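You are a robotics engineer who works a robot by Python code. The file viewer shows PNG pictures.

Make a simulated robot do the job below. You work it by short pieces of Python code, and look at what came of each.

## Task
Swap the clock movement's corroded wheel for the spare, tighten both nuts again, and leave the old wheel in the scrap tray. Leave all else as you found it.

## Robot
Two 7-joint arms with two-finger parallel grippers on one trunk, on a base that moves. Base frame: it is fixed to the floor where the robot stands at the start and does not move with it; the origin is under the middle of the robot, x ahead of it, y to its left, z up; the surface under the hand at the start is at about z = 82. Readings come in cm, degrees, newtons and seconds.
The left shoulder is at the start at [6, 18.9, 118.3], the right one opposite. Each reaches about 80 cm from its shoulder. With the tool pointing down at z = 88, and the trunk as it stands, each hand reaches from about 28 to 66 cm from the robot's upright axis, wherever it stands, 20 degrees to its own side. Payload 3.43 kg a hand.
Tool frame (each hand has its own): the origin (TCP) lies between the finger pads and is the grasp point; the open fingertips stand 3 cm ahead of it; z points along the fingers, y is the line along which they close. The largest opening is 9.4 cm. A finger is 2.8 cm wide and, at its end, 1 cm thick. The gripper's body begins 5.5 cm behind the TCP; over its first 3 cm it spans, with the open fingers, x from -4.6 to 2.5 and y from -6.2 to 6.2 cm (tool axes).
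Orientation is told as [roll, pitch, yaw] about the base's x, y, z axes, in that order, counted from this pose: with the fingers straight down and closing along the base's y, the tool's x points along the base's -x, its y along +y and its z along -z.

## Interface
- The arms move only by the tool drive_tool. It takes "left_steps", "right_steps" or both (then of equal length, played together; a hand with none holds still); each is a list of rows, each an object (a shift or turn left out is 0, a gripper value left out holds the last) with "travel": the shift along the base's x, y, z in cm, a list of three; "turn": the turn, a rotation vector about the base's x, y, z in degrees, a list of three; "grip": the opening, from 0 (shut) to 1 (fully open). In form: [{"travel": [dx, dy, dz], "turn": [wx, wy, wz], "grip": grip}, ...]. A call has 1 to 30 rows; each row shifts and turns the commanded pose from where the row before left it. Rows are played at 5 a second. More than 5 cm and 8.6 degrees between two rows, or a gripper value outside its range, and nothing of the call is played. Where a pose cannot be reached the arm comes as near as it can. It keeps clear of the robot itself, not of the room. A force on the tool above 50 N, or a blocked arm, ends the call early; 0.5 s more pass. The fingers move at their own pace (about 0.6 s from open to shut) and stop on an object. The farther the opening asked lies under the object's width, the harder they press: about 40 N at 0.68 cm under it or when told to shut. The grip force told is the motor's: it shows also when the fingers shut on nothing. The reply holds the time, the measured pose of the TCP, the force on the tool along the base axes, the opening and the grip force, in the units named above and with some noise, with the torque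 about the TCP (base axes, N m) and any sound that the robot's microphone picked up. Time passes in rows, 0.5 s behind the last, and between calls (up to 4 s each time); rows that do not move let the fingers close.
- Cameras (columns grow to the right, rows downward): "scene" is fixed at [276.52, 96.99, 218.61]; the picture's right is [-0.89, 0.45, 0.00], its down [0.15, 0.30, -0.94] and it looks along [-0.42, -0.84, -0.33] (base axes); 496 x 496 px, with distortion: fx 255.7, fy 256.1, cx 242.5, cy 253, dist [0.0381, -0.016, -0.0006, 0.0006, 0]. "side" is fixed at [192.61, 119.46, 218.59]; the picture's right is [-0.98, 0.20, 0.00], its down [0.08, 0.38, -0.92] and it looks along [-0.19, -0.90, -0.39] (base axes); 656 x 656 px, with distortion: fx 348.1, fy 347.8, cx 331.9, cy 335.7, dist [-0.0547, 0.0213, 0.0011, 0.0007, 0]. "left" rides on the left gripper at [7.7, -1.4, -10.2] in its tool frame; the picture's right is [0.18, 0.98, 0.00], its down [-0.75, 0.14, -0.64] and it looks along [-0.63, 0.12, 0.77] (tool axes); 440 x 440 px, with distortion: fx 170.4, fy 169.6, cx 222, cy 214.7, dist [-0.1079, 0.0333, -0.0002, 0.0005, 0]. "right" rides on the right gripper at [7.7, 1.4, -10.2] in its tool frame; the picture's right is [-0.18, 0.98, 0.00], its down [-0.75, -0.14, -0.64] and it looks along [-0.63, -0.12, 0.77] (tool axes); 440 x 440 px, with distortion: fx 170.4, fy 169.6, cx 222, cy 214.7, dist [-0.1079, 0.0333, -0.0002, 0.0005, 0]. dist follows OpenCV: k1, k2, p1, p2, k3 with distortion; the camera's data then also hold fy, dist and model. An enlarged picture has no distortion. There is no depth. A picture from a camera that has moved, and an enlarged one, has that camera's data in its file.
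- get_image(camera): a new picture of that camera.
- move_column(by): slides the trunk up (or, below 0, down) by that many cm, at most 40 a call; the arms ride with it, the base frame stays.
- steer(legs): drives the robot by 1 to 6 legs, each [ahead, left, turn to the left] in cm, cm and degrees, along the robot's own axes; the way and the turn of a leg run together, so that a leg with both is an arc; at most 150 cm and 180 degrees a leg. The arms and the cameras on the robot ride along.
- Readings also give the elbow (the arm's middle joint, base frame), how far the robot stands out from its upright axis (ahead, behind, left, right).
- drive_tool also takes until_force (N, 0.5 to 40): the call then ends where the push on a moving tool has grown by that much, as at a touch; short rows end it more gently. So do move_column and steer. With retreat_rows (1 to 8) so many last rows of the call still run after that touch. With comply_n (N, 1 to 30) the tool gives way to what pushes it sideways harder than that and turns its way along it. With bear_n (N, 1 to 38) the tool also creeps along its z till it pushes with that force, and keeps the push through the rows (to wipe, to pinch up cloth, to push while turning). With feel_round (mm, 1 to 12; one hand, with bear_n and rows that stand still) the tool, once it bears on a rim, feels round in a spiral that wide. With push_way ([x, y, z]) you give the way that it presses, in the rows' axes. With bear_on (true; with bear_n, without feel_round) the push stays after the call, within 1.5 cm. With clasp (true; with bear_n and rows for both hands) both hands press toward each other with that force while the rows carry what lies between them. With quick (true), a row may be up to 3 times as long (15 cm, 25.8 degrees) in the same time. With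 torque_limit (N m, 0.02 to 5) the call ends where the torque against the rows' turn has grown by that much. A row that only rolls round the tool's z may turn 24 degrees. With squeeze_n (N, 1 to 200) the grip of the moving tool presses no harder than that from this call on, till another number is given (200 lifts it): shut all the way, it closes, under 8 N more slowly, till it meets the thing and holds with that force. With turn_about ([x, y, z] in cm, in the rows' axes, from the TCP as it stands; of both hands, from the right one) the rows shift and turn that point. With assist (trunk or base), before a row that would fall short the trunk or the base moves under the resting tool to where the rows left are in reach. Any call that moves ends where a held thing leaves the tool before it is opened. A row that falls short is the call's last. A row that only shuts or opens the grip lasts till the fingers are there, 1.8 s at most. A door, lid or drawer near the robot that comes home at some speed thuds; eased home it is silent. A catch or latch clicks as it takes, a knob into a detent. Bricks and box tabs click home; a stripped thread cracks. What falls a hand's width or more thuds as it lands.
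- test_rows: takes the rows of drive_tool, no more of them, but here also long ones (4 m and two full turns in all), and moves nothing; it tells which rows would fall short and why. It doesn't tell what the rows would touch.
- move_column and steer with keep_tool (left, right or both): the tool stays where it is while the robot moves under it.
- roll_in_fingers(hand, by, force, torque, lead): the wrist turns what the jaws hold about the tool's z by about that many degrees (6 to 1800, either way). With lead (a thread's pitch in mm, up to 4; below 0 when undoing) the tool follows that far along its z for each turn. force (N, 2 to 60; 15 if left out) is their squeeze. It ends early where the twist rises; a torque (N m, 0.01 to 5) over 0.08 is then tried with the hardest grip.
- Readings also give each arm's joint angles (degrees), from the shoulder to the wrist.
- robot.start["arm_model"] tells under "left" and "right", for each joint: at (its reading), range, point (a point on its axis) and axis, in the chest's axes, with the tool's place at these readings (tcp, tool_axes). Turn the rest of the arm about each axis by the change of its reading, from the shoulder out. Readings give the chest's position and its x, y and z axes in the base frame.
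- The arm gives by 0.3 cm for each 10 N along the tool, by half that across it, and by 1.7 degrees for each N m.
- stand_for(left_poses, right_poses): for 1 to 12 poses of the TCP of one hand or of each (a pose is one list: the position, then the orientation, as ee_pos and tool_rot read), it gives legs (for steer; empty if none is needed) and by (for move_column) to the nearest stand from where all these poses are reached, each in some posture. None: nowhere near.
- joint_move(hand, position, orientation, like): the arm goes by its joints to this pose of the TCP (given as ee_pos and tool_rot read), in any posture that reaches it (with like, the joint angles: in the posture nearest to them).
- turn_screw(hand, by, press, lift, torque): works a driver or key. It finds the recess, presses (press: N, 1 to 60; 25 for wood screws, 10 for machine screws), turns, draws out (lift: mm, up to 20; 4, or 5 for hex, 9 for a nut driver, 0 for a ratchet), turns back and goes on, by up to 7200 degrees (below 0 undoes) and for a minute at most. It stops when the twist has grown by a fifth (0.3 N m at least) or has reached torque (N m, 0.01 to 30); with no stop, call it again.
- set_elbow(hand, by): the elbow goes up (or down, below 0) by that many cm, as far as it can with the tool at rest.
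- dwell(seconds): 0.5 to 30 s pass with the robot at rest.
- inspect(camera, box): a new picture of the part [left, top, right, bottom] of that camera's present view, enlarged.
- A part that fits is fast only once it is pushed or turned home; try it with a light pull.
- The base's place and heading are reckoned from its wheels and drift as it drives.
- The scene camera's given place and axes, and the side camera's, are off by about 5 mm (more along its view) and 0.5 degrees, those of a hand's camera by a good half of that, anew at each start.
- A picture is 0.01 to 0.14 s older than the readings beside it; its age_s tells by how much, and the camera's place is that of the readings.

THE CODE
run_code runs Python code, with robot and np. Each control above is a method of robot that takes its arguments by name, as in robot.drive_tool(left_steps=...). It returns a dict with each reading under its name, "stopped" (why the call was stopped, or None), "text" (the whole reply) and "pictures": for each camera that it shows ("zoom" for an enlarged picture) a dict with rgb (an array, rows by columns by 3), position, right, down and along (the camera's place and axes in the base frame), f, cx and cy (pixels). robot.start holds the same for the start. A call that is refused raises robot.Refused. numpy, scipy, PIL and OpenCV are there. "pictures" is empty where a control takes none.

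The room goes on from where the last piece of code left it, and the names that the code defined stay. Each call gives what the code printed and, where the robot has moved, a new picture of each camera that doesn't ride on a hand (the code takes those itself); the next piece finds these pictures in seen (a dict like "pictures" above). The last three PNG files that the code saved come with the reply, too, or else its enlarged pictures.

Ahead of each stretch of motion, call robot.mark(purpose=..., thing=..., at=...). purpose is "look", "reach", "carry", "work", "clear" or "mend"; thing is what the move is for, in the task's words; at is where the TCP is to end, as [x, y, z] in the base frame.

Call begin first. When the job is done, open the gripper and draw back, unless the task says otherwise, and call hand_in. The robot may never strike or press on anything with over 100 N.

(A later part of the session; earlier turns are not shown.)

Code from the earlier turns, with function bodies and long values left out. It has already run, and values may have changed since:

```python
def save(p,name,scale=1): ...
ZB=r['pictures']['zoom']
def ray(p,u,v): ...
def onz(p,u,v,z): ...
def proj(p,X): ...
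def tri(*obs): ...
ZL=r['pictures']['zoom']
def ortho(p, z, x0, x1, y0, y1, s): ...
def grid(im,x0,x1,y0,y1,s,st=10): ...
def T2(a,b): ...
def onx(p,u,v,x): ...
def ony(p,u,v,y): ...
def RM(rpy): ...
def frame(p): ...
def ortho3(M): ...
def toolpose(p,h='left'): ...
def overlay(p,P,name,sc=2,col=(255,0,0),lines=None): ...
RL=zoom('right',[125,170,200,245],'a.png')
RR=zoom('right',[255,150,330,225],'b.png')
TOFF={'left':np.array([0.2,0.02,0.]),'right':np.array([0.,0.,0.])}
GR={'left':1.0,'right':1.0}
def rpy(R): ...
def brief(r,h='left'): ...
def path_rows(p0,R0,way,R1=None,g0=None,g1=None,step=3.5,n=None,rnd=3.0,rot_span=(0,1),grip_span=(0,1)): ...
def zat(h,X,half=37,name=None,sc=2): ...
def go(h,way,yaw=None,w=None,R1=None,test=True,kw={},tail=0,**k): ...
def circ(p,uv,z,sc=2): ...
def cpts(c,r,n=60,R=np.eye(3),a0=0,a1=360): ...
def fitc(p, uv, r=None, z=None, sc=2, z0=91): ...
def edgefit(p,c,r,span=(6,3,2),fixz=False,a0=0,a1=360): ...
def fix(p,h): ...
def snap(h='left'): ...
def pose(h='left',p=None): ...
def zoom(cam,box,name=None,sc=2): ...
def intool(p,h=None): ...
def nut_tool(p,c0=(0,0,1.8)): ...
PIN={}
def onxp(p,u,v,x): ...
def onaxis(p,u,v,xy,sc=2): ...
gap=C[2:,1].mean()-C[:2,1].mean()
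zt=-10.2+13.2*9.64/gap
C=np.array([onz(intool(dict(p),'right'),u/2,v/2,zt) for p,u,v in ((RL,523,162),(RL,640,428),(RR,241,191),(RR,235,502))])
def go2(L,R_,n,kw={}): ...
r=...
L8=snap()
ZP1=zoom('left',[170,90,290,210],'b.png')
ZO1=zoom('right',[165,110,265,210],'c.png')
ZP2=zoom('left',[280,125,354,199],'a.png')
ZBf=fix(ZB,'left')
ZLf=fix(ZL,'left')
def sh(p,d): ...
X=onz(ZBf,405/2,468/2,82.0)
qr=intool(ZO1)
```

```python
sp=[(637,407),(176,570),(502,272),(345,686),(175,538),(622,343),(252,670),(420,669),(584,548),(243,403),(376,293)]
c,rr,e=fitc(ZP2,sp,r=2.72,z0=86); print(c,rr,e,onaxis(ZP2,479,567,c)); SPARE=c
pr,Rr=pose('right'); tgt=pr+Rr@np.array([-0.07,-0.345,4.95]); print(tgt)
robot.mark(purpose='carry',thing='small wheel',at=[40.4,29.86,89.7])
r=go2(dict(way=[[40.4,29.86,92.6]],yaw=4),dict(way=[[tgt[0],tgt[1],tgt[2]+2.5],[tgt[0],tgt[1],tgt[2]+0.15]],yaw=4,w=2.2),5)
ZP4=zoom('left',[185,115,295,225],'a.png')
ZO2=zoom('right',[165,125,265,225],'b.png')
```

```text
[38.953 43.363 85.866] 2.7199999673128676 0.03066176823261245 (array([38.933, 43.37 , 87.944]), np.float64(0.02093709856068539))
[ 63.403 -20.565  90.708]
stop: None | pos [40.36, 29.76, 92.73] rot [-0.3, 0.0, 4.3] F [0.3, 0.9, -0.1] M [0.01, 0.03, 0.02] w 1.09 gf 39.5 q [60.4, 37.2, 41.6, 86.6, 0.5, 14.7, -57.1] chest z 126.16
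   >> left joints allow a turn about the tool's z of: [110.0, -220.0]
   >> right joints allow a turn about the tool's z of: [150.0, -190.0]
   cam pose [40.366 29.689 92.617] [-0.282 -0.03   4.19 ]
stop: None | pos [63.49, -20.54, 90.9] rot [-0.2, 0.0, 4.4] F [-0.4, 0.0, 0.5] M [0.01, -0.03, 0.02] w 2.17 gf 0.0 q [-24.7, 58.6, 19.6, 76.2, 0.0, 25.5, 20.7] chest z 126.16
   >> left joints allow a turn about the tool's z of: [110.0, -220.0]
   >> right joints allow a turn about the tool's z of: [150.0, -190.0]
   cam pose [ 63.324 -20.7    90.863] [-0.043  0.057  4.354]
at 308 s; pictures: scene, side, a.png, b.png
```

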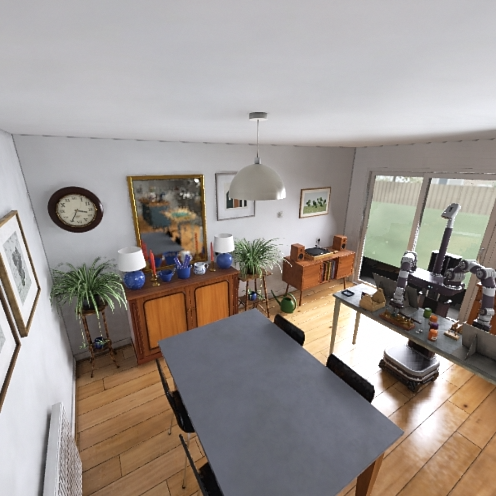

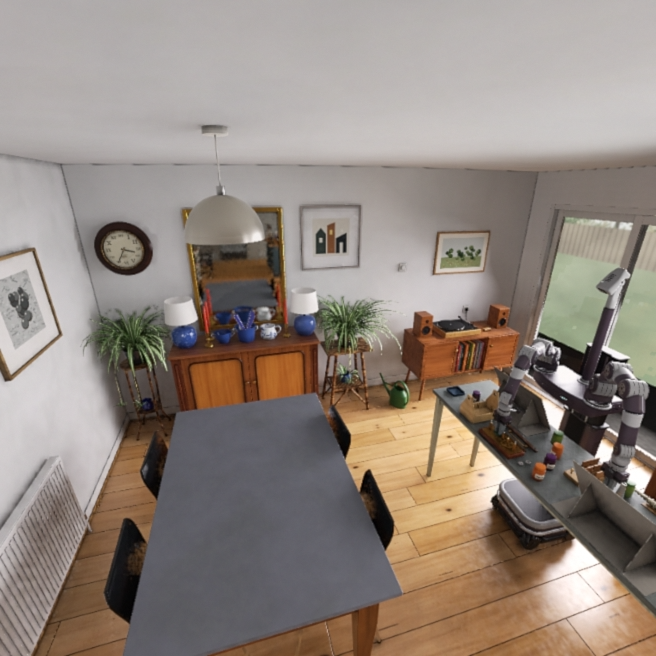

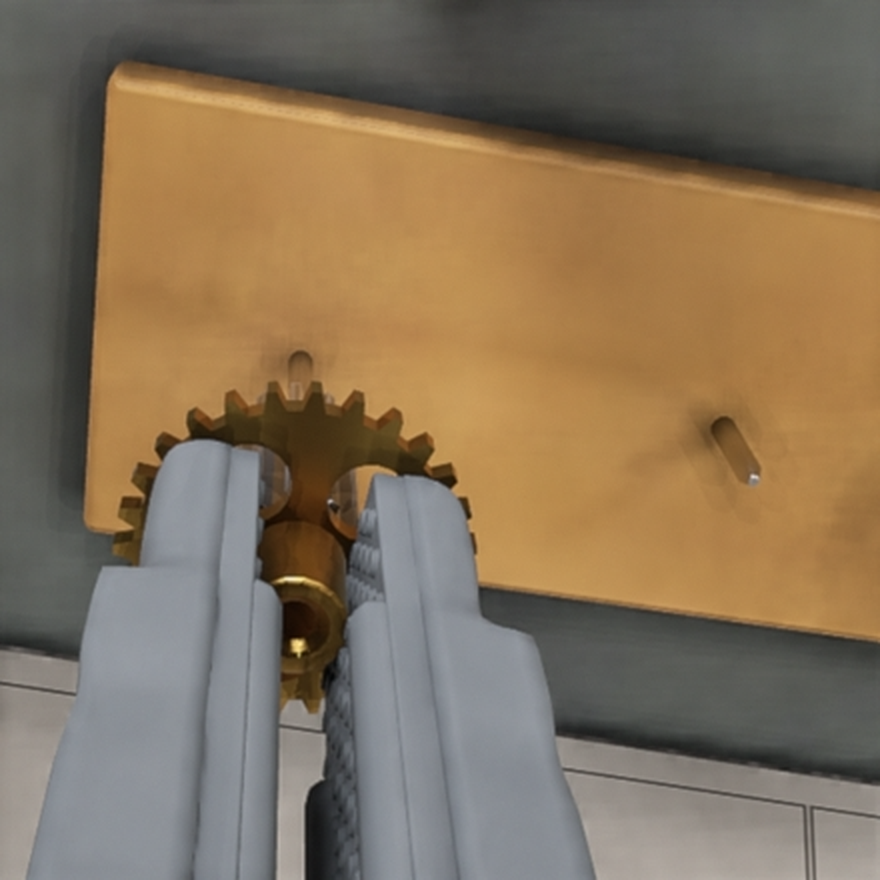

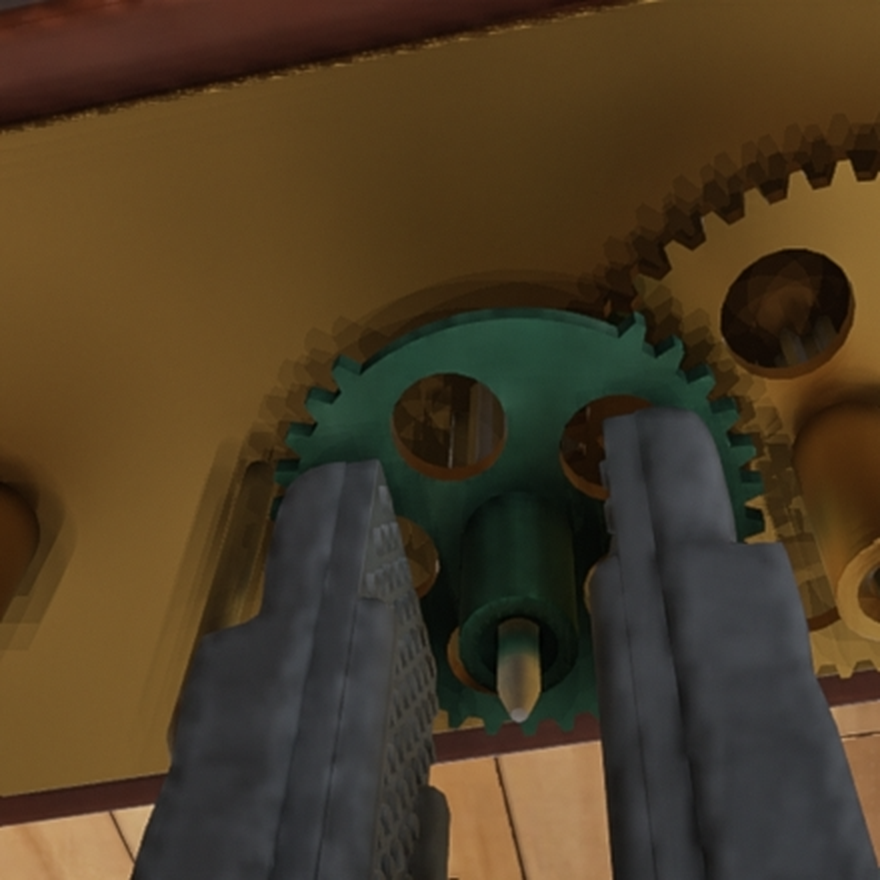

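```python
for z in (82.8,83.0,83.2):
    a,b=onz(ZP4,301/2,362/2,z),onz(ZP4,722/2,427/2,z); print(z,a,b,np.linalg.norm(a-b),a-ZP4['T'])
print(np.linalg.norm(onz(ZP1,355/2,412/2,83.05)-onz(ZP1,679/2,462/2,83.05)))
q=intool(ZP4)
w4=[(275,383),(318,383),(360,394),(399,412),(431,437),(454,468),(190,413),(158,439),(135,468),(120,502),(114,541),(312,712),(282,708),(232,393)]
print(fitc(q,w4,r=2.17,z0=3), onaxis(q,297,624,[0.05,0.0]))
qr=intool(ZO2); print([onz(qr,519/2,715/2,z) for z in (0,0.15,0.3)])
```

```text
82.8 [40.506 29.778 82.8  ] [39.786 36.664 82.8  ] 6.923529253814614 [ 0.14   0.089 -9.817]
83.0 [40.431 29.759 83.   ] [39.718 36.576 83.   ] 6.854363531051551 [ 0.065  0.069 -9.617]
83.2 [40.356 29.739 83.2  ] [39.651 36.487 83.2  ] 6.785197808288499 [-0.01   0.05  -9.417]
6.812272502209061
(array([-0.061,  0.024,  3.369]), np.float64(2.1700000104525525), np.float64(0.017502617849872306)) (array([0.053, 0.015, 1.812]), np.float64(0.0150090134785113))
[array([0.075, 0.042, 0.   ]), array([-0.036,  0.023,  0.15 ]), array([-0.147,  0.004,  0.3  ])]
at 308 s; pictures: none, as the robot has not moved
```

```python
rows=[{'travel':[0.05,0.06,-0.3]}]+[{'travel':[0,0,-0.35]}]*5+[{'travel':[0,0,-0.25]}]*6
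r=robot.drive_tool(left_steps=rows,until_force=5); brief(r); print(pose()[0],rpy(pose()[1]))
ZP5=zoom('left',[185,115,295,225],'a.png')
```

```text
stop: stopped in row 11 (left hand): the force on the tool changed by as much as was asked; the commanded pose now lies on the row's line, as far along as the tool got | pos [40.43, 29.91, 89.77] rot [-0.3, 0.0, 4.3] F [-0.2, -1.5, 0.5] M [0.0, -0.03, -0.02] w 1.09 gf 39.6 q [60.4, 42.6, 41.9, 82.8, 0.8, 12.9, -57.4] chest z 126.16
   >> left joints allow a turn about the tool's z of: [110.0, -230.0]
   >> stopped in row 11 (left hand): the force on the tool changed by as much as was asked; the commanded pose now lies on the row's line, as far along as the tool got
[40.421 29.832 89.679] [-0.401  0.014  4.147]
at 310 s; pictures: scene, side, a.png
```

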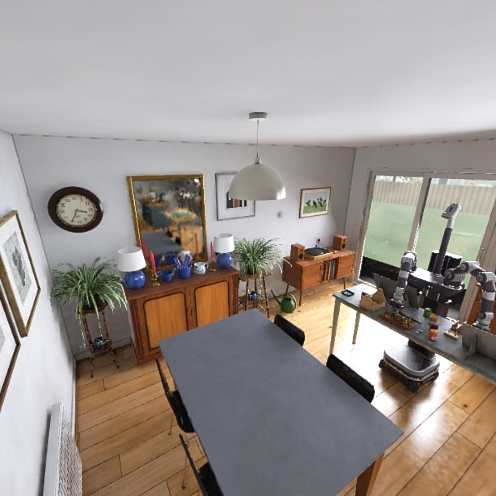

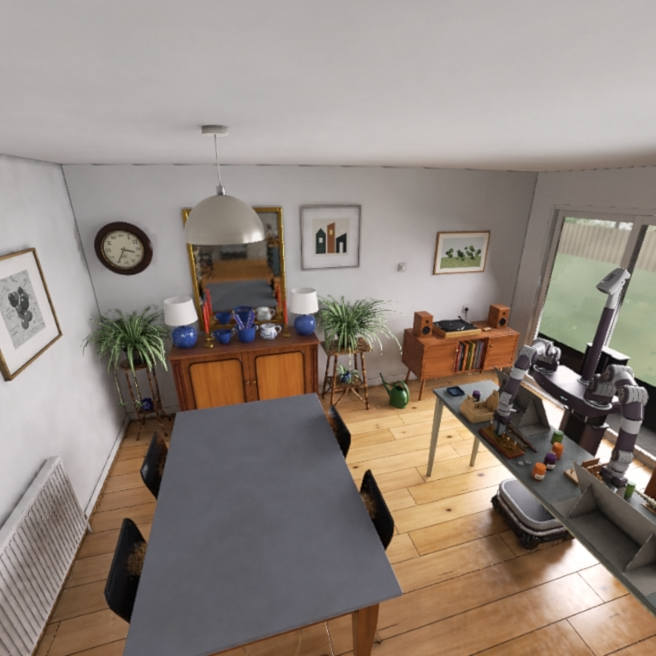

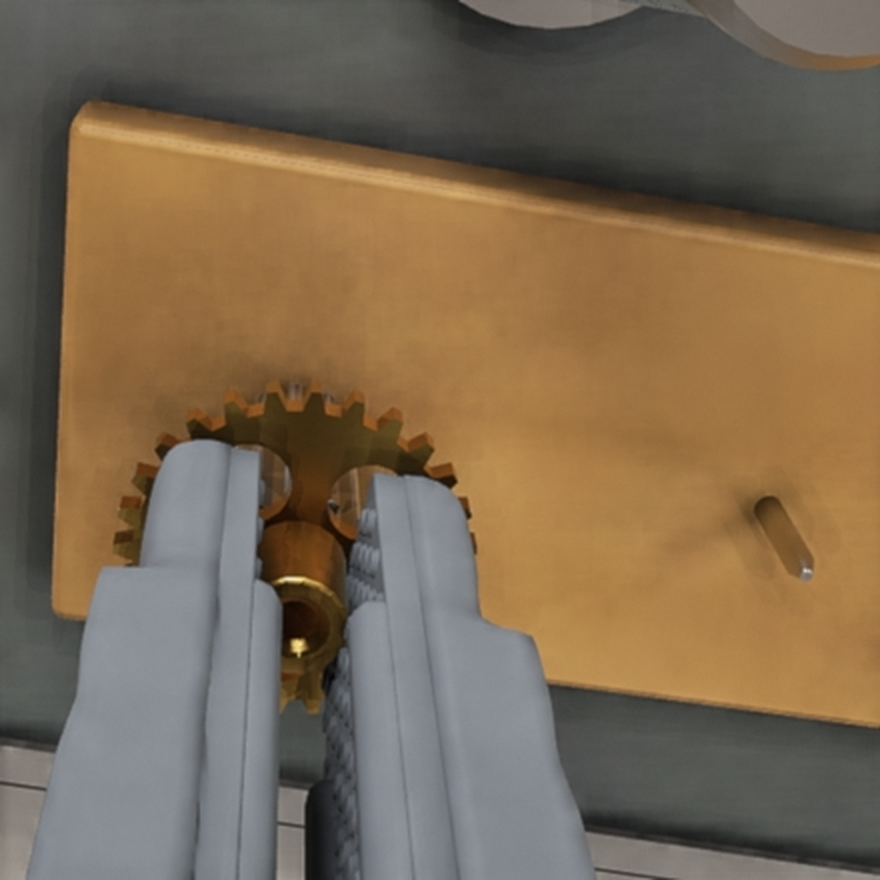

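```python
PARK=(pose()[0].copy(),r['left_ee_pos'])
robot.mark(purpose='reach',thing='corroded wheel',at=[63.4,-20.6,90.9])
r=robot.drive_tool(left_steps=[{'grip':2.3/9.4},{},{}],right_steps=[{'grip':0.0},{},{}]); GR['left']=2.3/9.4; GR['right']=0; brief(r); brief(r,'right')
ZP6=zoom('left',[185,115,295,225],'a.png')
robot.mark(purpose='carry',thing='corroded wheel',at=[63.4,-20.6,98.7])
dz=[0.2,0.35]+[0.5]*14+[0.3]
r=robot.drive_tool(right_steps=[{'travel':[0,0,d]} for d in dz],left_steps=[{'travel':[0,0,d]} for d in [0.2,0.35]+[0.5]*6+[0.3,0.15]]+[{}]*7,until_force=8); brief(r); brief(r,'right')
ZO3=zoom('right',[155,95,275,215],'b.png')
ZS4=zoom('side',[478,395,548,465],'c.png',1.5)
```

```text
stop: None | pos [40.39, 29.88, 89.74] rot [-0.2, 0.1, 4.3] F [-0.1, 0.5, 0.7] M [0.0, -0.04, 0.05] w 2.28 gf 0.1 q [60.4, 42.5, 42.0, 82.8, 0.4, 12.7, -57.0] chest z 126.16
   >> left joints allow a turn about the tool's z of: [110.0, -230.0]
   >> right joints allow a turn about the tool's z of: [150.0, -190.0]
stop: None | pos [63.52, -20.55, 90.92] rot [-0.2, 0.0, 4.4] F [-0.8, 0.9, -0.8] M [0.02, 0.03, -0.02] w 1.09 gf 40.1 q [-24.7, 58.6, 19.5, 76.1, 0.0, 25.7, 20.7] chest z 126.16
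   >> left joints allow a turn about the tool's z of: [110.0, -230.0]
   >> right joints allow a turn about the tool's z of: [150.0, -190.0]
stop: None | pos [40.39, 29.89, 93.65] rot [-0.3, 0.1, 4.3] F [0.3, 0.2, -0.6] M [0.03, -0.02, 0.02] w 2.28 gf 0.0 q [60.3, 35.6, 41.1, 87.5, 0.4, 15.9, -56.8] chest z 126.16
   >> left joints allow a turn about the tool's z of: [110.0, -220.0]
   >> right joints allow a turn about the tool's z of: [150.0, -190.0]
stop: None | pos [63.42, -20.49, 98.74] rot [-0.2, 0.0, 4.4] F [0.3, 0.4, -1.1] M [0.01, -0.01, 0.01] w 1.09 gf 39.8 q [-24.7, 47.0, 18.4, 83.1, 0.0, 31.6, 20.7] chest z 126.16
   >> left joints allow a turn about the tool's z of: [110.0, -220.0]
   >> right joints allow a turn about the tool's z of: [150.0, -190.0]
at 315 s; pictures: scene, side, a.png, b.png, c.png
```

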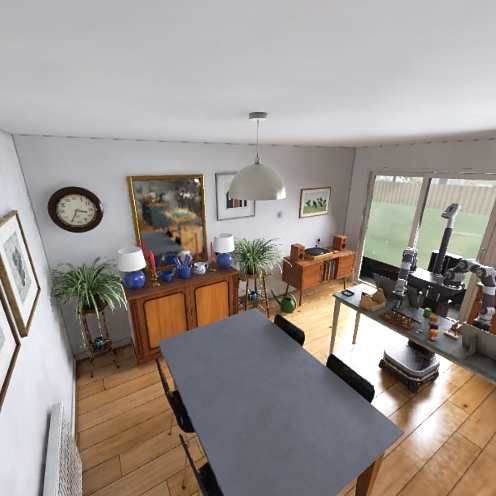

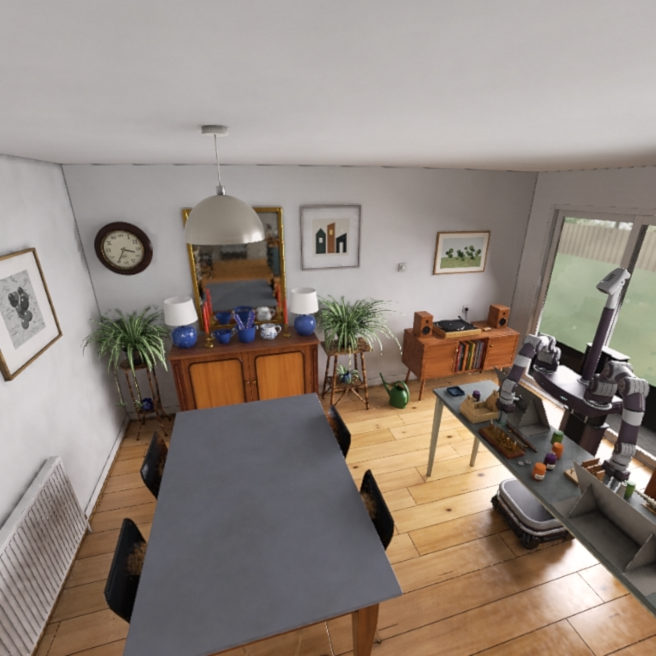

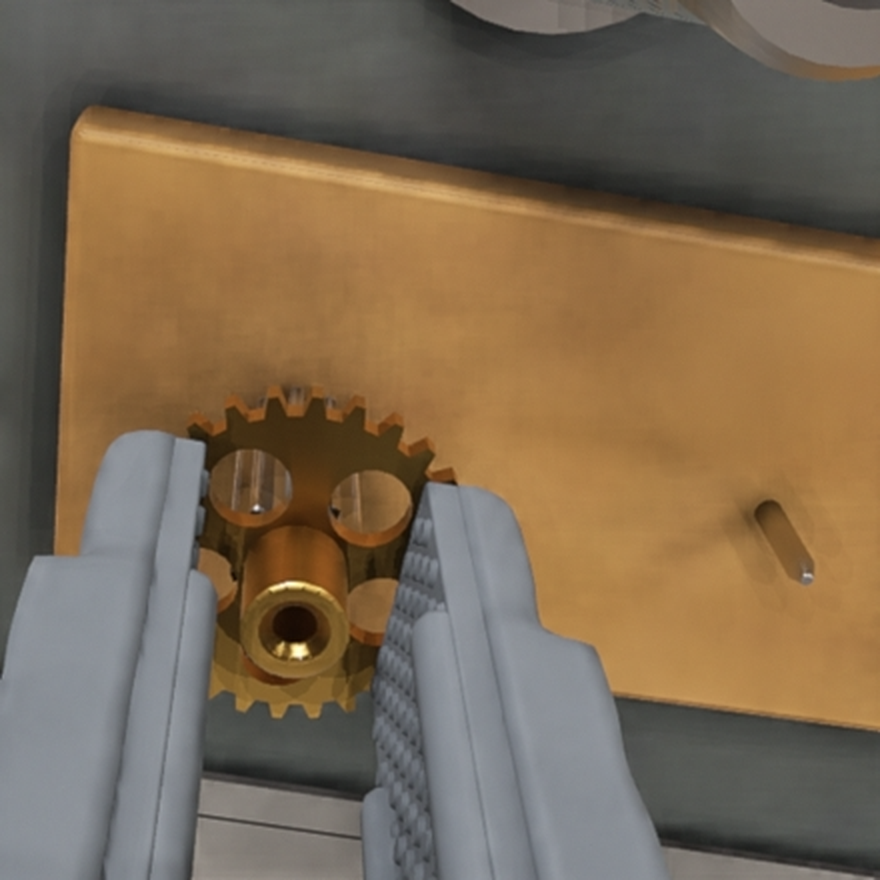

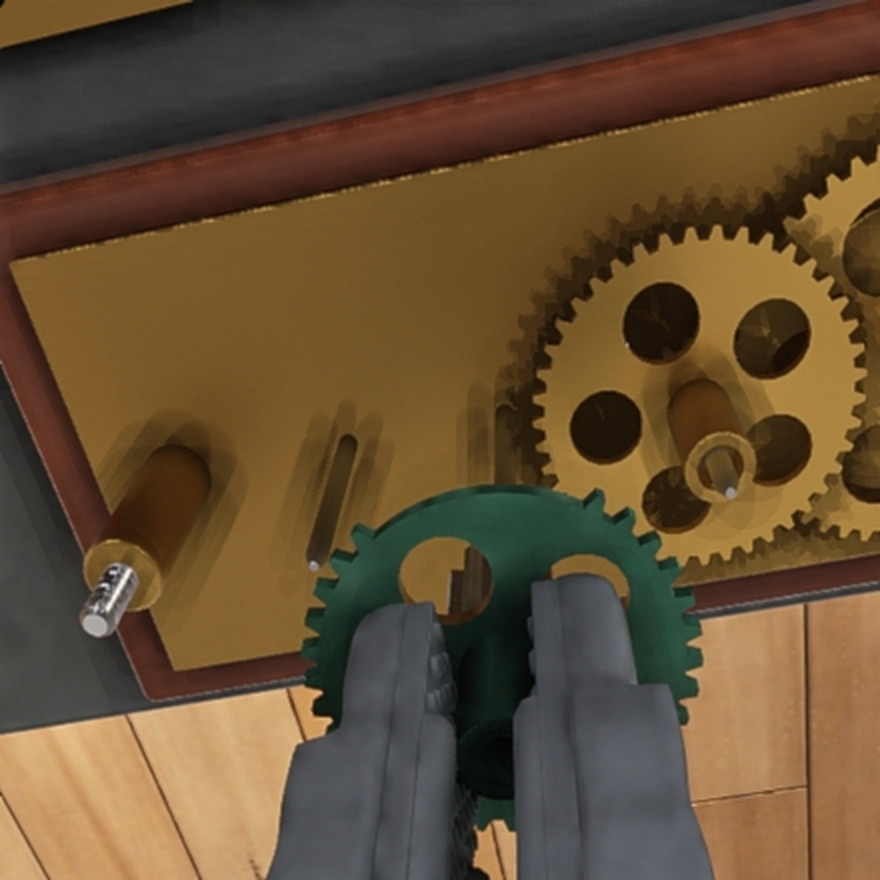

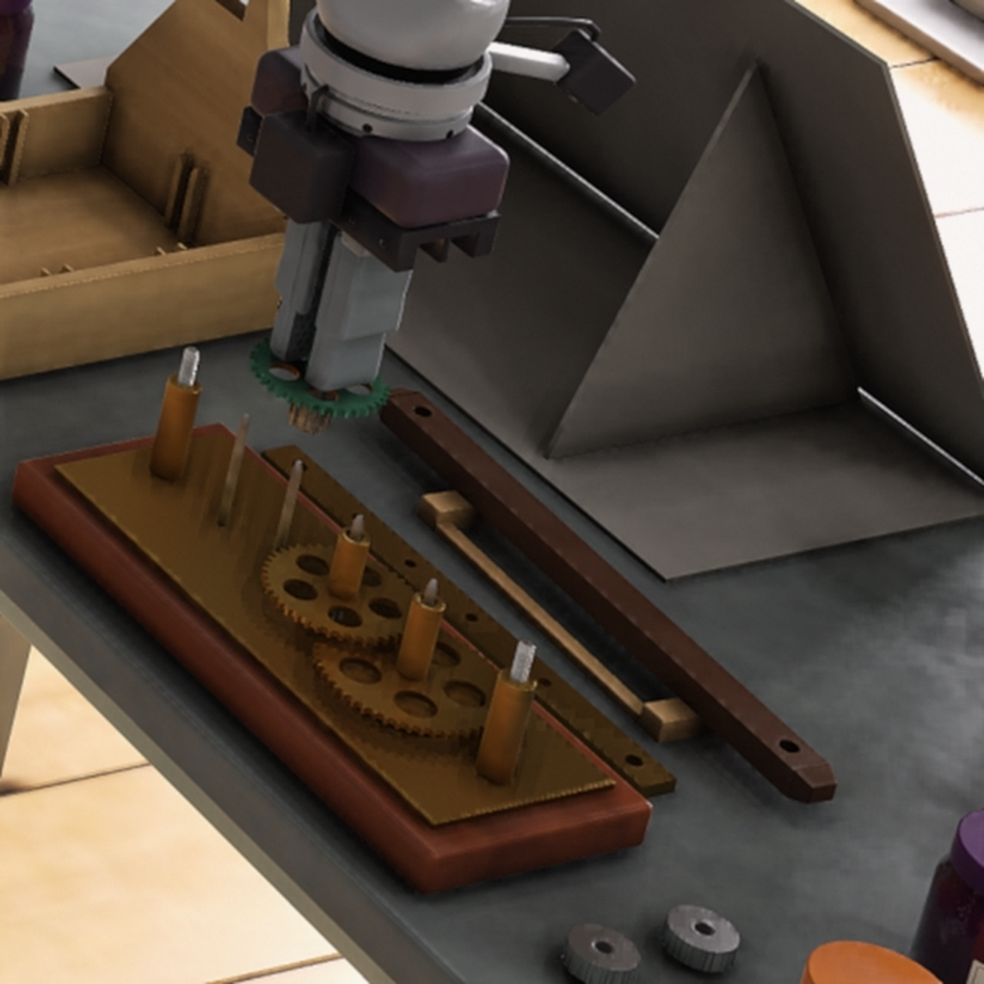

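```python
RLf=fix(dict(RL),'right'); c=[onz(RLf,u/2,v/2,84) for u,v in ((88,70),(275,358),(585,262))]; print(c,(c[0]+c[2])/2)
ZP7=zat('left',SPARE,40,'a.png')
TR=(c[0]+c[2])/2
robot.mark(purpose='carry',thing='corroded wheel',at=[TR[0],TR[1],88.5])
r=go2(dict(way=[[38.95,43.38,93.7],[38.95,43.38,92.0]],yaw=4,w=2.3,trail=10,rnd=1.5),
      dict(way=[[61,-27,105.5],[58,-60,105.5],[TR[0],TR[1],103],[TR[0],TR[1],95]],yaw=4,rnd=5),22)
ZP8=zat('left',SPARE,45,'a.png')
R5=snap('right'); save(R5,'b.png',2)
```

```text
[array([ 56.533, -78.639,  84.   ]), array([ 65.947, -78.034,  84.   ]), array([ 64.434, -67.932,  84.   ])] [ 60.483 -73.286  84.   ]
stop: None | pos [39.0, 43.43, 92.08] rot [0.0, -0.1, 3.6] F [0.5, 0.5, 1.0] M [0.03, 0.03, -0.01] w 2.28 gf 0.0 q [70.0, 58.1, 26.0, 60.7, 0.2, 35.2, -66.9] chest z 126.16
   >> left joints allow a turn about the tool's z of: [100.0, -230.0]
   >> right joints allow a turn about the tool's z of: [210.0, -120.0]
   cam pose [38.905 43.306 92.12 ] [-0.057 -0.009  3.718]
stop: None | pos [60.58, -73.15, 95.07] rot [0.0, -0.3, 3.9] F [0.8, -0.3, -1.1] M [0.04, -0.03, -0.01] w 1.09 gf 40.1 q [42.2, 62.2, 13.9, 63.9, 0.5, 39.8, -46.1] chest z 126.16
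   >> left joints allow a turn about the tool's z of: [100.0, -230.0]
   >> right joints allow a turn about the tool's z of: [210.0, -120.0]
   cam pose [ 60.599 -73.227  95.166] [ 0.107 -0.364  3.77 ]
at 320 s; pictures: scene, side, a.png, b.png
```

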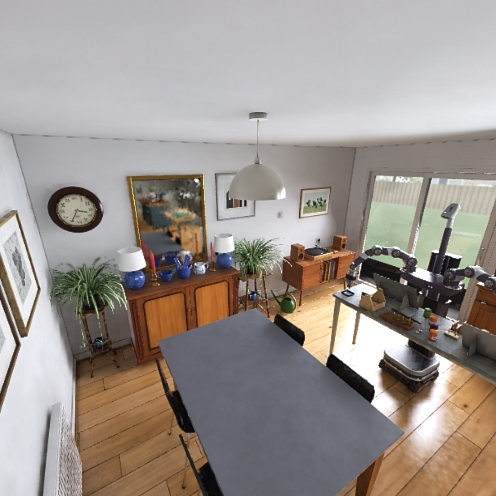

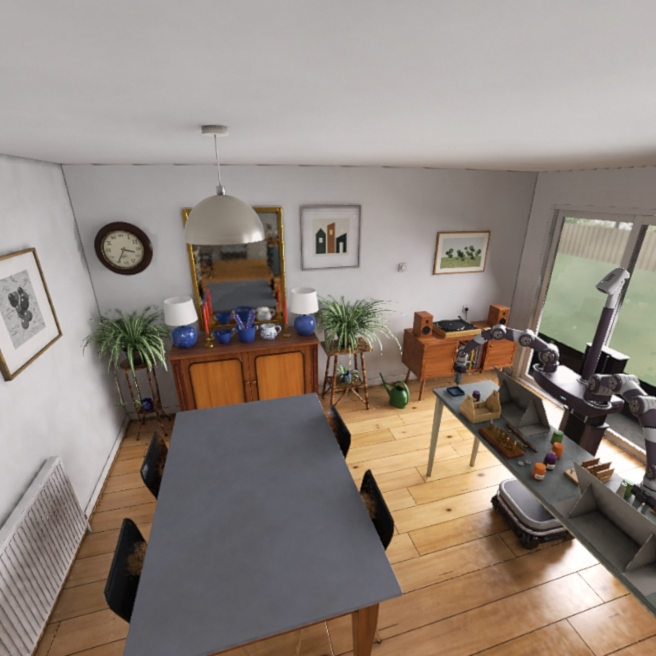

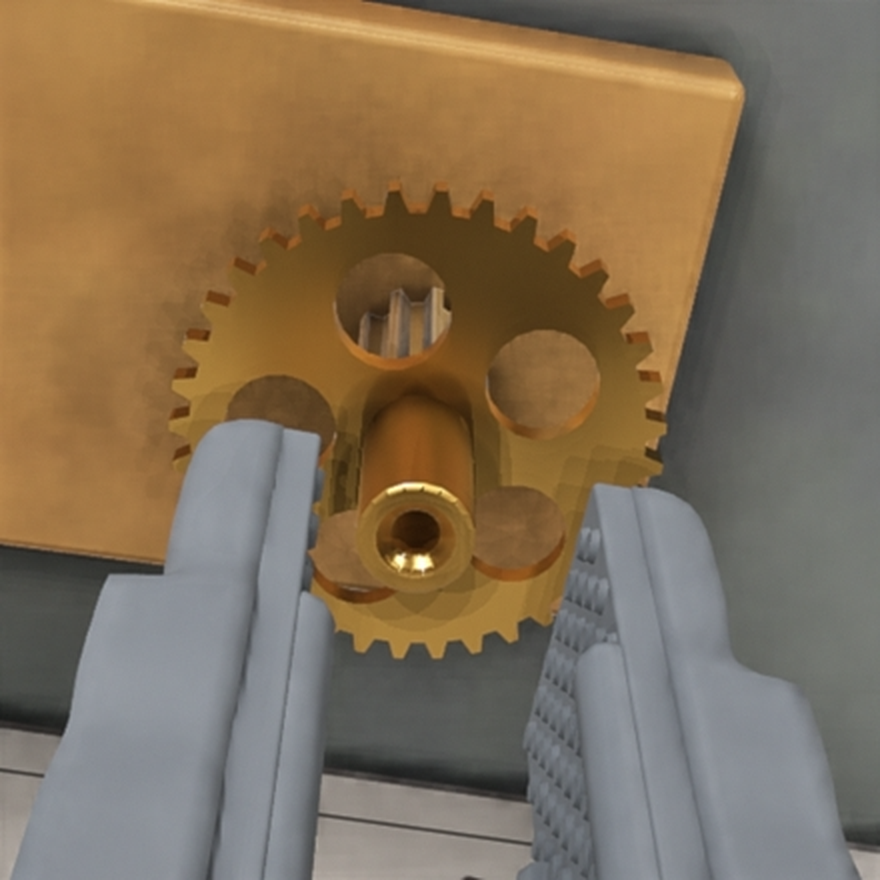

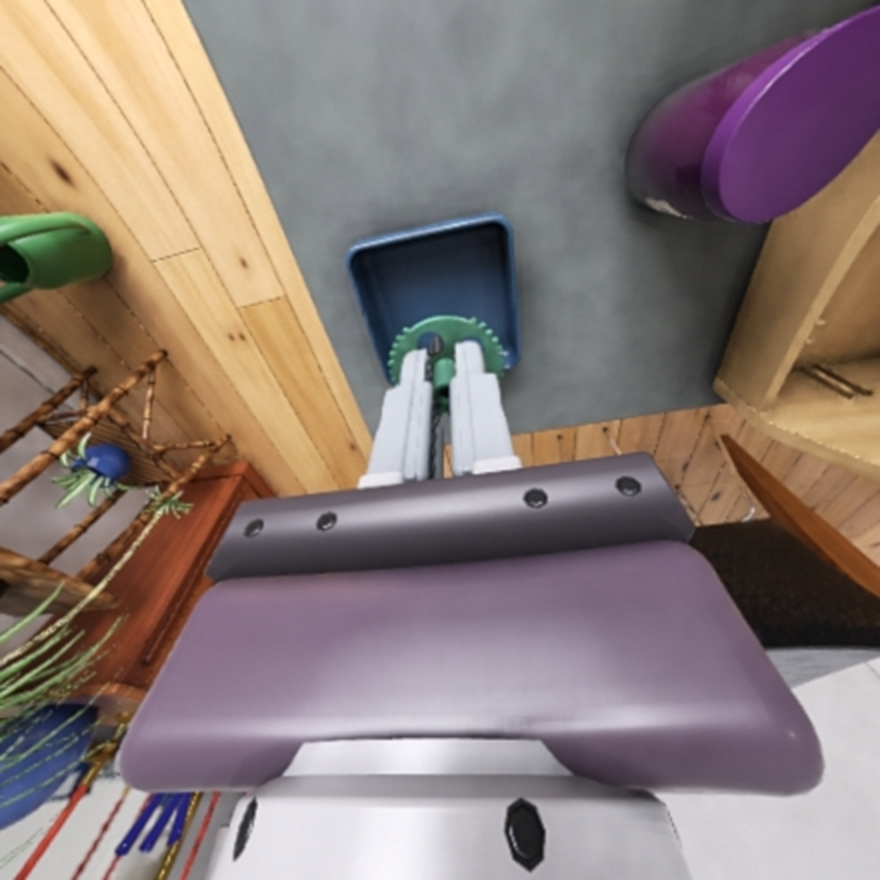

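```python
c=[onz(R5,u/2,v/2,84) for u,v in ((347,250),(510,213),(521,370))]; print(c,(c[0]+c[2])/2,pose('right')[0])
q=intool(ZP8)
tips=[(395,190),(442,191),(489,199),(532,216),(571,239),(604,270),(629,304),(651,344),(661,385),(666,428),(661,470),(349,199),(306,216),(268,239),(236,269),(208,303),(186,343),(173,385),(170,426),(174,467),(360,651),(398,658),(437,658),(475,652),(511,641),(546,624)]
c,rr,e=fitc(q,tips,r=2.72,z0=6); print(c,rr,e,'hub',onaxis(q,415,538,c)); SP_T=c
ang=np.sort([np.degrees(np.arctan2(*(onz(q,u/2,v/2,c[2])-c)[[1,0]])) for u,v in tips]); print(ang,np.diff(ang))
ZP9=zoom('left',[205,135,245,175],'a.png'); print(proj(ZP9,ZP8['T']+ZP8['R']@c)*2)
```

```text
[array([ 56.225, -78.59 ,  84.   ]), array([ 55.437, -68.99 ,  84.   ]), array([ 65.798, -68.246,  84.   ])] [ 61.011 -73.418  84.   ] [ 60.599 -73.227  95.166]
[-0.111 -0.12   6.377] 2.7200000022559405 0.010583400532947687 hub (array([-0.115, -0.142,  4.289]), np.float64(0.022271904099659467))
[-175.238 -105.485  -95.364  -85.439  -74.992  -64.35   -54.295  -44.537
  -34.887  -25.034  -15.192   -5.369    4.623   14.403   24.13    34.066
   43.584   54.156   64.141   74.673   85.11   135.476  145.485  155.137
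  164.971  174.905] [69.753 10.121  9.925 10.447 10.642 10.055  9.758  9.65   9.853  9.842
  9.824  9.992  9.78   9.726  9.936  9.518 10.571  9.985 10.533 10.437
 50.366 10.009  9.652  9.834  9.934]
[348.138 761.929]
at 320 s; pictures: a.png
```

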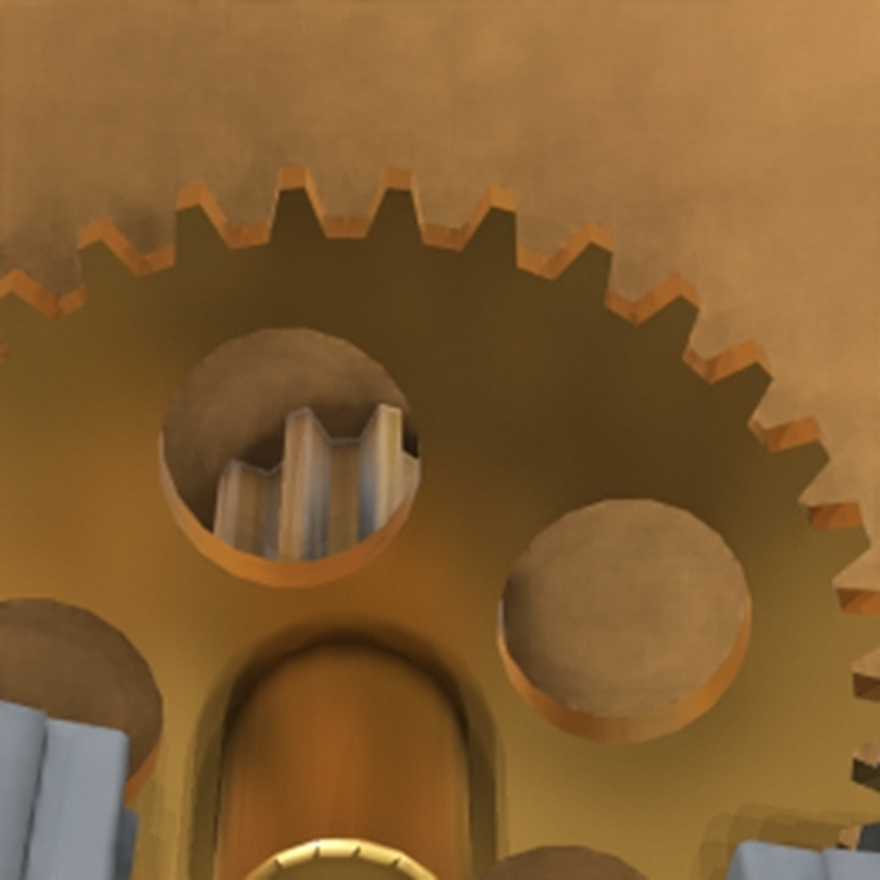

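```python
q9=intool(ZP9)
for z in (9.0,9.2,9.4):
    P=np.array([onz(q9,u/2,v/2,z)-SP_T for u,v in ((224,467),(299,410),(390,406))]); print(z,np.linalg.norm(P[:,:2],axis=1),np.degrees(np.arctan2(P[:,1],P[:,0])))
pl,Rl=pose('left'); tg=pl+Rl@SP_T; print(tg)
robot.mark(purpose='carry',thing='corroded wheel',at=[61.0,-73.4,88.5])
r=go2(dict(way=[[tg[0],tg[1],tg[2]+5],[tg[0],tg[1],tg[2]+3.25]],yaw=4,rnd=1),dict(way=[[61.0,-73.4,89.4]],yaw=4),6)
ZP10=zoom('left',[175,120,275,220],'a.png')
r=go('right',[[61.0,-73.4,87.7]],n=7,kw=dict(until_force=4))
ZT1=zoom('right',[150,100,290,240],'b.png')
```

```text
9.0 [0.839 0.838 0.841] [-65.345 -29.693   4.128]
9.2 [0.805 0.772 0.772] [-70.068 -31.74    5.537]
9.4 [0.778 0.707 0.704] [-75.164 -34.166   7.221]
[39.026 43.188 85.743]
stop: None | pos [39.05, 43.36, 89.08] rot [-0.1, 0.0, 4.2] F [-0.4, 0.3, -0.4] M [-0.01, -0.03, -0.06] w 2.28 gf 0.0 q [69.8, 63.4, 25.6, 57.2, 0.1, 33.8, -66.1] chest z 126.16
   >> left joints allow a turn about the tool's z of: [100.0, -230.0]
   >> right joints allow a turn about the tool's z of: [210.0, -120.0]
   cam pose [39.008 43.254 89.079] [-0.04  -0.003  4.206]
stop: None | pos [60.91, -73.15, 89.35] rot [-0.2, 0.2, 3.9] F [0.7, -0.3, -1.6] M [0.0, 0.01, -0.02] w 1.09 gf 41.0 q [41.9, 72.3, 13.1, 56.3, -0.3, 38.2, -45.1] chest z 126.16
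   >> left joints allow a turn about the tool's z of: [100.0, -230.0]
   >> right joints allow a turn about the tool's z of: [210.0, -120.0]
   cam pose [ 60.866 -73.432  89.261] [-0.221  0.181  3.769]
stop: stopped in row 6 (right hand): the force on the tool changed by as much as was asked; the commanded pose now lies on the row's line, as far along as the tool got | pos [61.03, -73.18, 88.32] rot [-0.2, 0.2, 3.9] F [0.7, 0.4, -0.8] M [0.01, 0.01, 0.01] w 1.09 gf 40.0 q [41.8, 74.0, 12.8, 54.9, -0.3, 38.2, -45.0] chest z 126.16
   >> right joints allow a turn about the tool's z of: [210.0, -120.0]
   >> stopped in row 6 (right hand): the force on the tool changed by as much as was asked; the commanded pose now lies on the row's line, as far along as the tool got
   cam pose [ 61.077 -73.333  88.438] [-0.142  0.113  3.799]
at 324 s; pictures: scene, side, a.png, b.png
```

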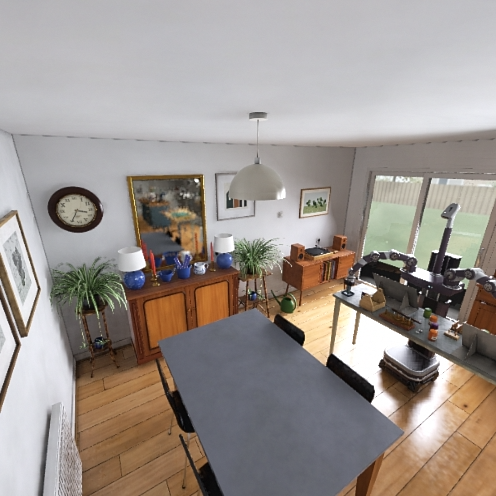

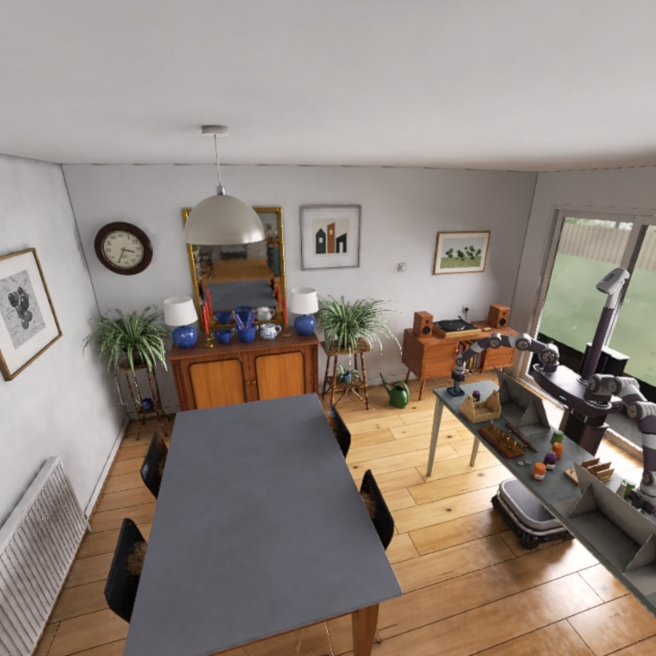

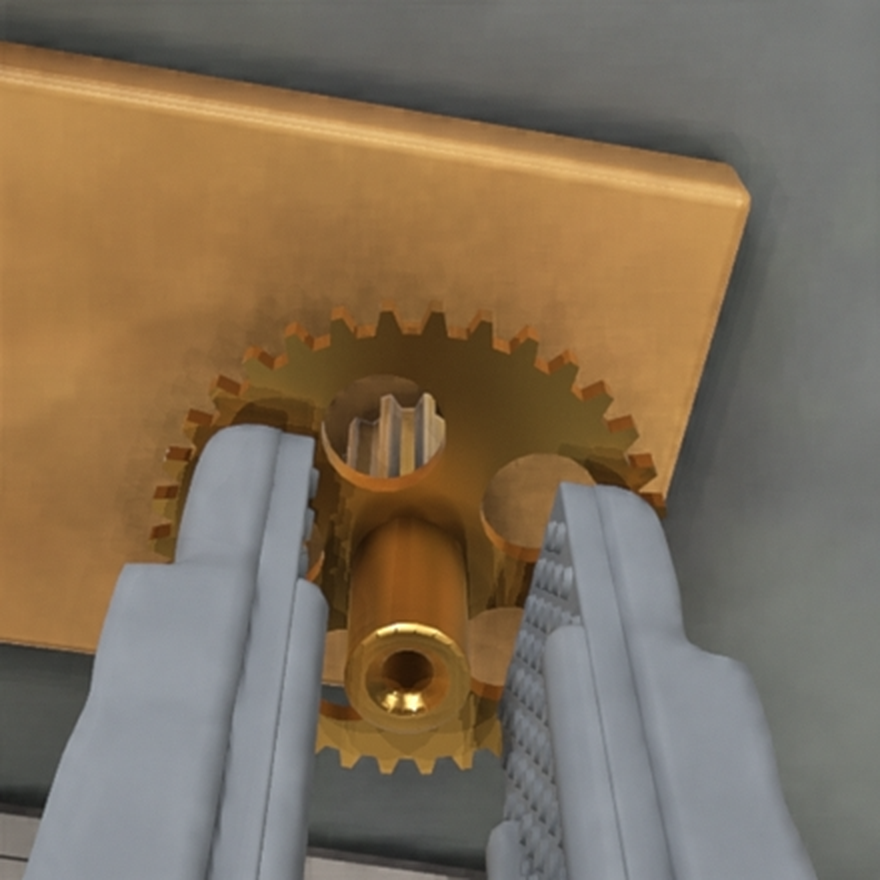

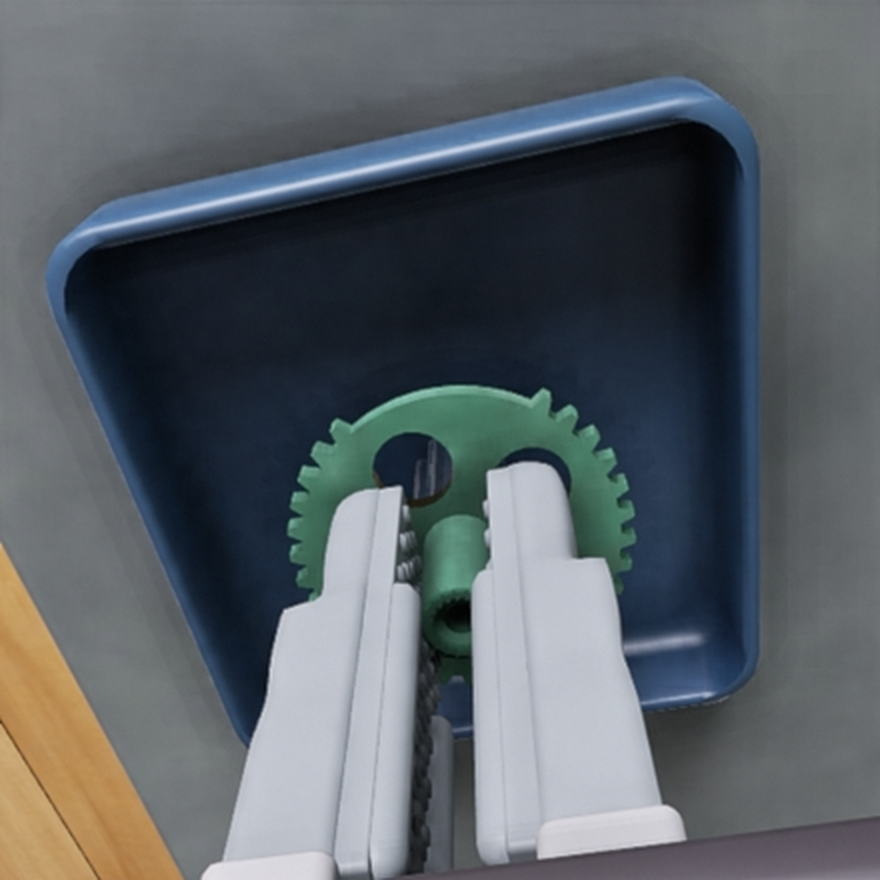

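```python
q=intool(ZP10)
tips=[(387,312),(436,313),(485,323),(531,339),(572,365),(608,398),(636,436),(656,479),(338,320),(292,337),(250,361),(346,767),(385,773),(425,773),(465,768)]
c,rr,e=fitc(q,tips,r=2.72,z0=3); print(c,rr,e,'hub',onaxis(q,407,678,c))
print(np.sort([np.degrees(np.arctan2(*(onz(q,u/2,v/2,c[2])-c)[[1,0]])) for u,v in tips]))
print(ZP10['R']@c)
```

```text
[ 0.009 -0.065  3.231] 2.7199999946185502 0.005868542517864808 hub (array([ 0.009, -0.065,  1.175]), np.float64(0.0008505853983350206))
[-174.981  -44.303  -34.25   -24.349  -14.518   -4.867    5.063   14.875
   24.937   35.447   46.021   57.069  155.228  165.267  175.209]
[-0.004 -0.067 -3.231]
at 324 s; pictures: none, as the robot has not moved
```

```python
robot.mark(purpose='reach',thing='spare wheel',at=[39.0,43.2,89.1])
r=robot.drive_tool(left_steps=[{'travel':[0,-0.065,0],'grip':0.0},{},{},{}],right_steps=[{'grip':2.0/9.4},{'grip':3.0/9.4},{'grip':4.0/9.4},{}]); GR['left']=0; GR['right']=4/9.4; brief(r); brief(r,'right')
robot.mark(purpose='carry',thing='spare wheel',at=[63.35,-20.5,99.5])
r=robot.drive_tool(left_steps=[{'travel':[0,0,d]} for d in [0.2,0.4,0.5,0.5,0.5,0.5,0.4]],right_steps=[{'travel':[0,0,d]} for d in [0.2,0.4,0.5,0.5,0.5,0.5,0.4]],until_force=8); brief(r); brief(r,'right')
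ZP11=zoom('left',[175,120,275,220],'a.png')
ZT2=zoom('right',[150,100,290,240],'b.png')
```

```text
stop: None | pos [39.05, 43.32, 89.1] rot [-0.1, 0.1, 4.2] F [0.0, 0.2, -0.6] M [0.05, 0.02, 0.0] w 1.09 gf 39.8 q [69.7, 63.3, 25.6, 57.3, 0.0, 33.8, -66.0] chest z 126.16
   >> left joints allow a turn about the tool's z of: [100.0, -230.0]
   >> right joints allow a turn about the tool's z of: [210.0, -120.0]
stop: None | pos [61.03, -73.17, 88.34] rot [-0.3, 0.3, 4.4] F [-0.6, -0.4, -0.4] M [-0.05, 0.0, 0.0] w 3.99 gf 0.0 q [41.7, 74.1, 12.7, 54.7, -0.6, 38.4, -45.2] chest z 126.16
   >> left joints allow a turn about the tool's z of: [100.0, -230.0]
   >> right joints allow a turn about the tool's z of: [210.0, -120.0]
stop: None | pos [39.05, 43.4, 92.06] rot [-0.1, 0.1, 4.2] F [-0.3, 0.4, -1.0] M [-0.02, 0.0, -0.05] w 1.09 gf 39.7 q [69.7, 58.1, 26.2, 60.8, 0.0, 35.0, -66.0] chest z 126.17
   >> left joints allow a turn about the tool's z of: [100.0, -230.0]
   >> right joints allow a turn about the tool's z of: [210.0, -120.0]
stop: None | pos [61.12, -73.16, 91.41] rot [-0.3, 0.3, 4.4] F [-0.1, -0.7, -0.1] M [0.0, 0.01, 0.0] w 3.99 gf 0.0 q [41.6, 69.0, 13.3, 58.3, -0.6, 39.2, -45.2] chest z 126.17
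   >> left joints allow a turn about the tool's z of: [100.0, -230.0]
   >> right joints allow a turn about the tool's z of: [210.0, -120.0]
at 328 s; pictures: scene, side, a.png, b.png
```

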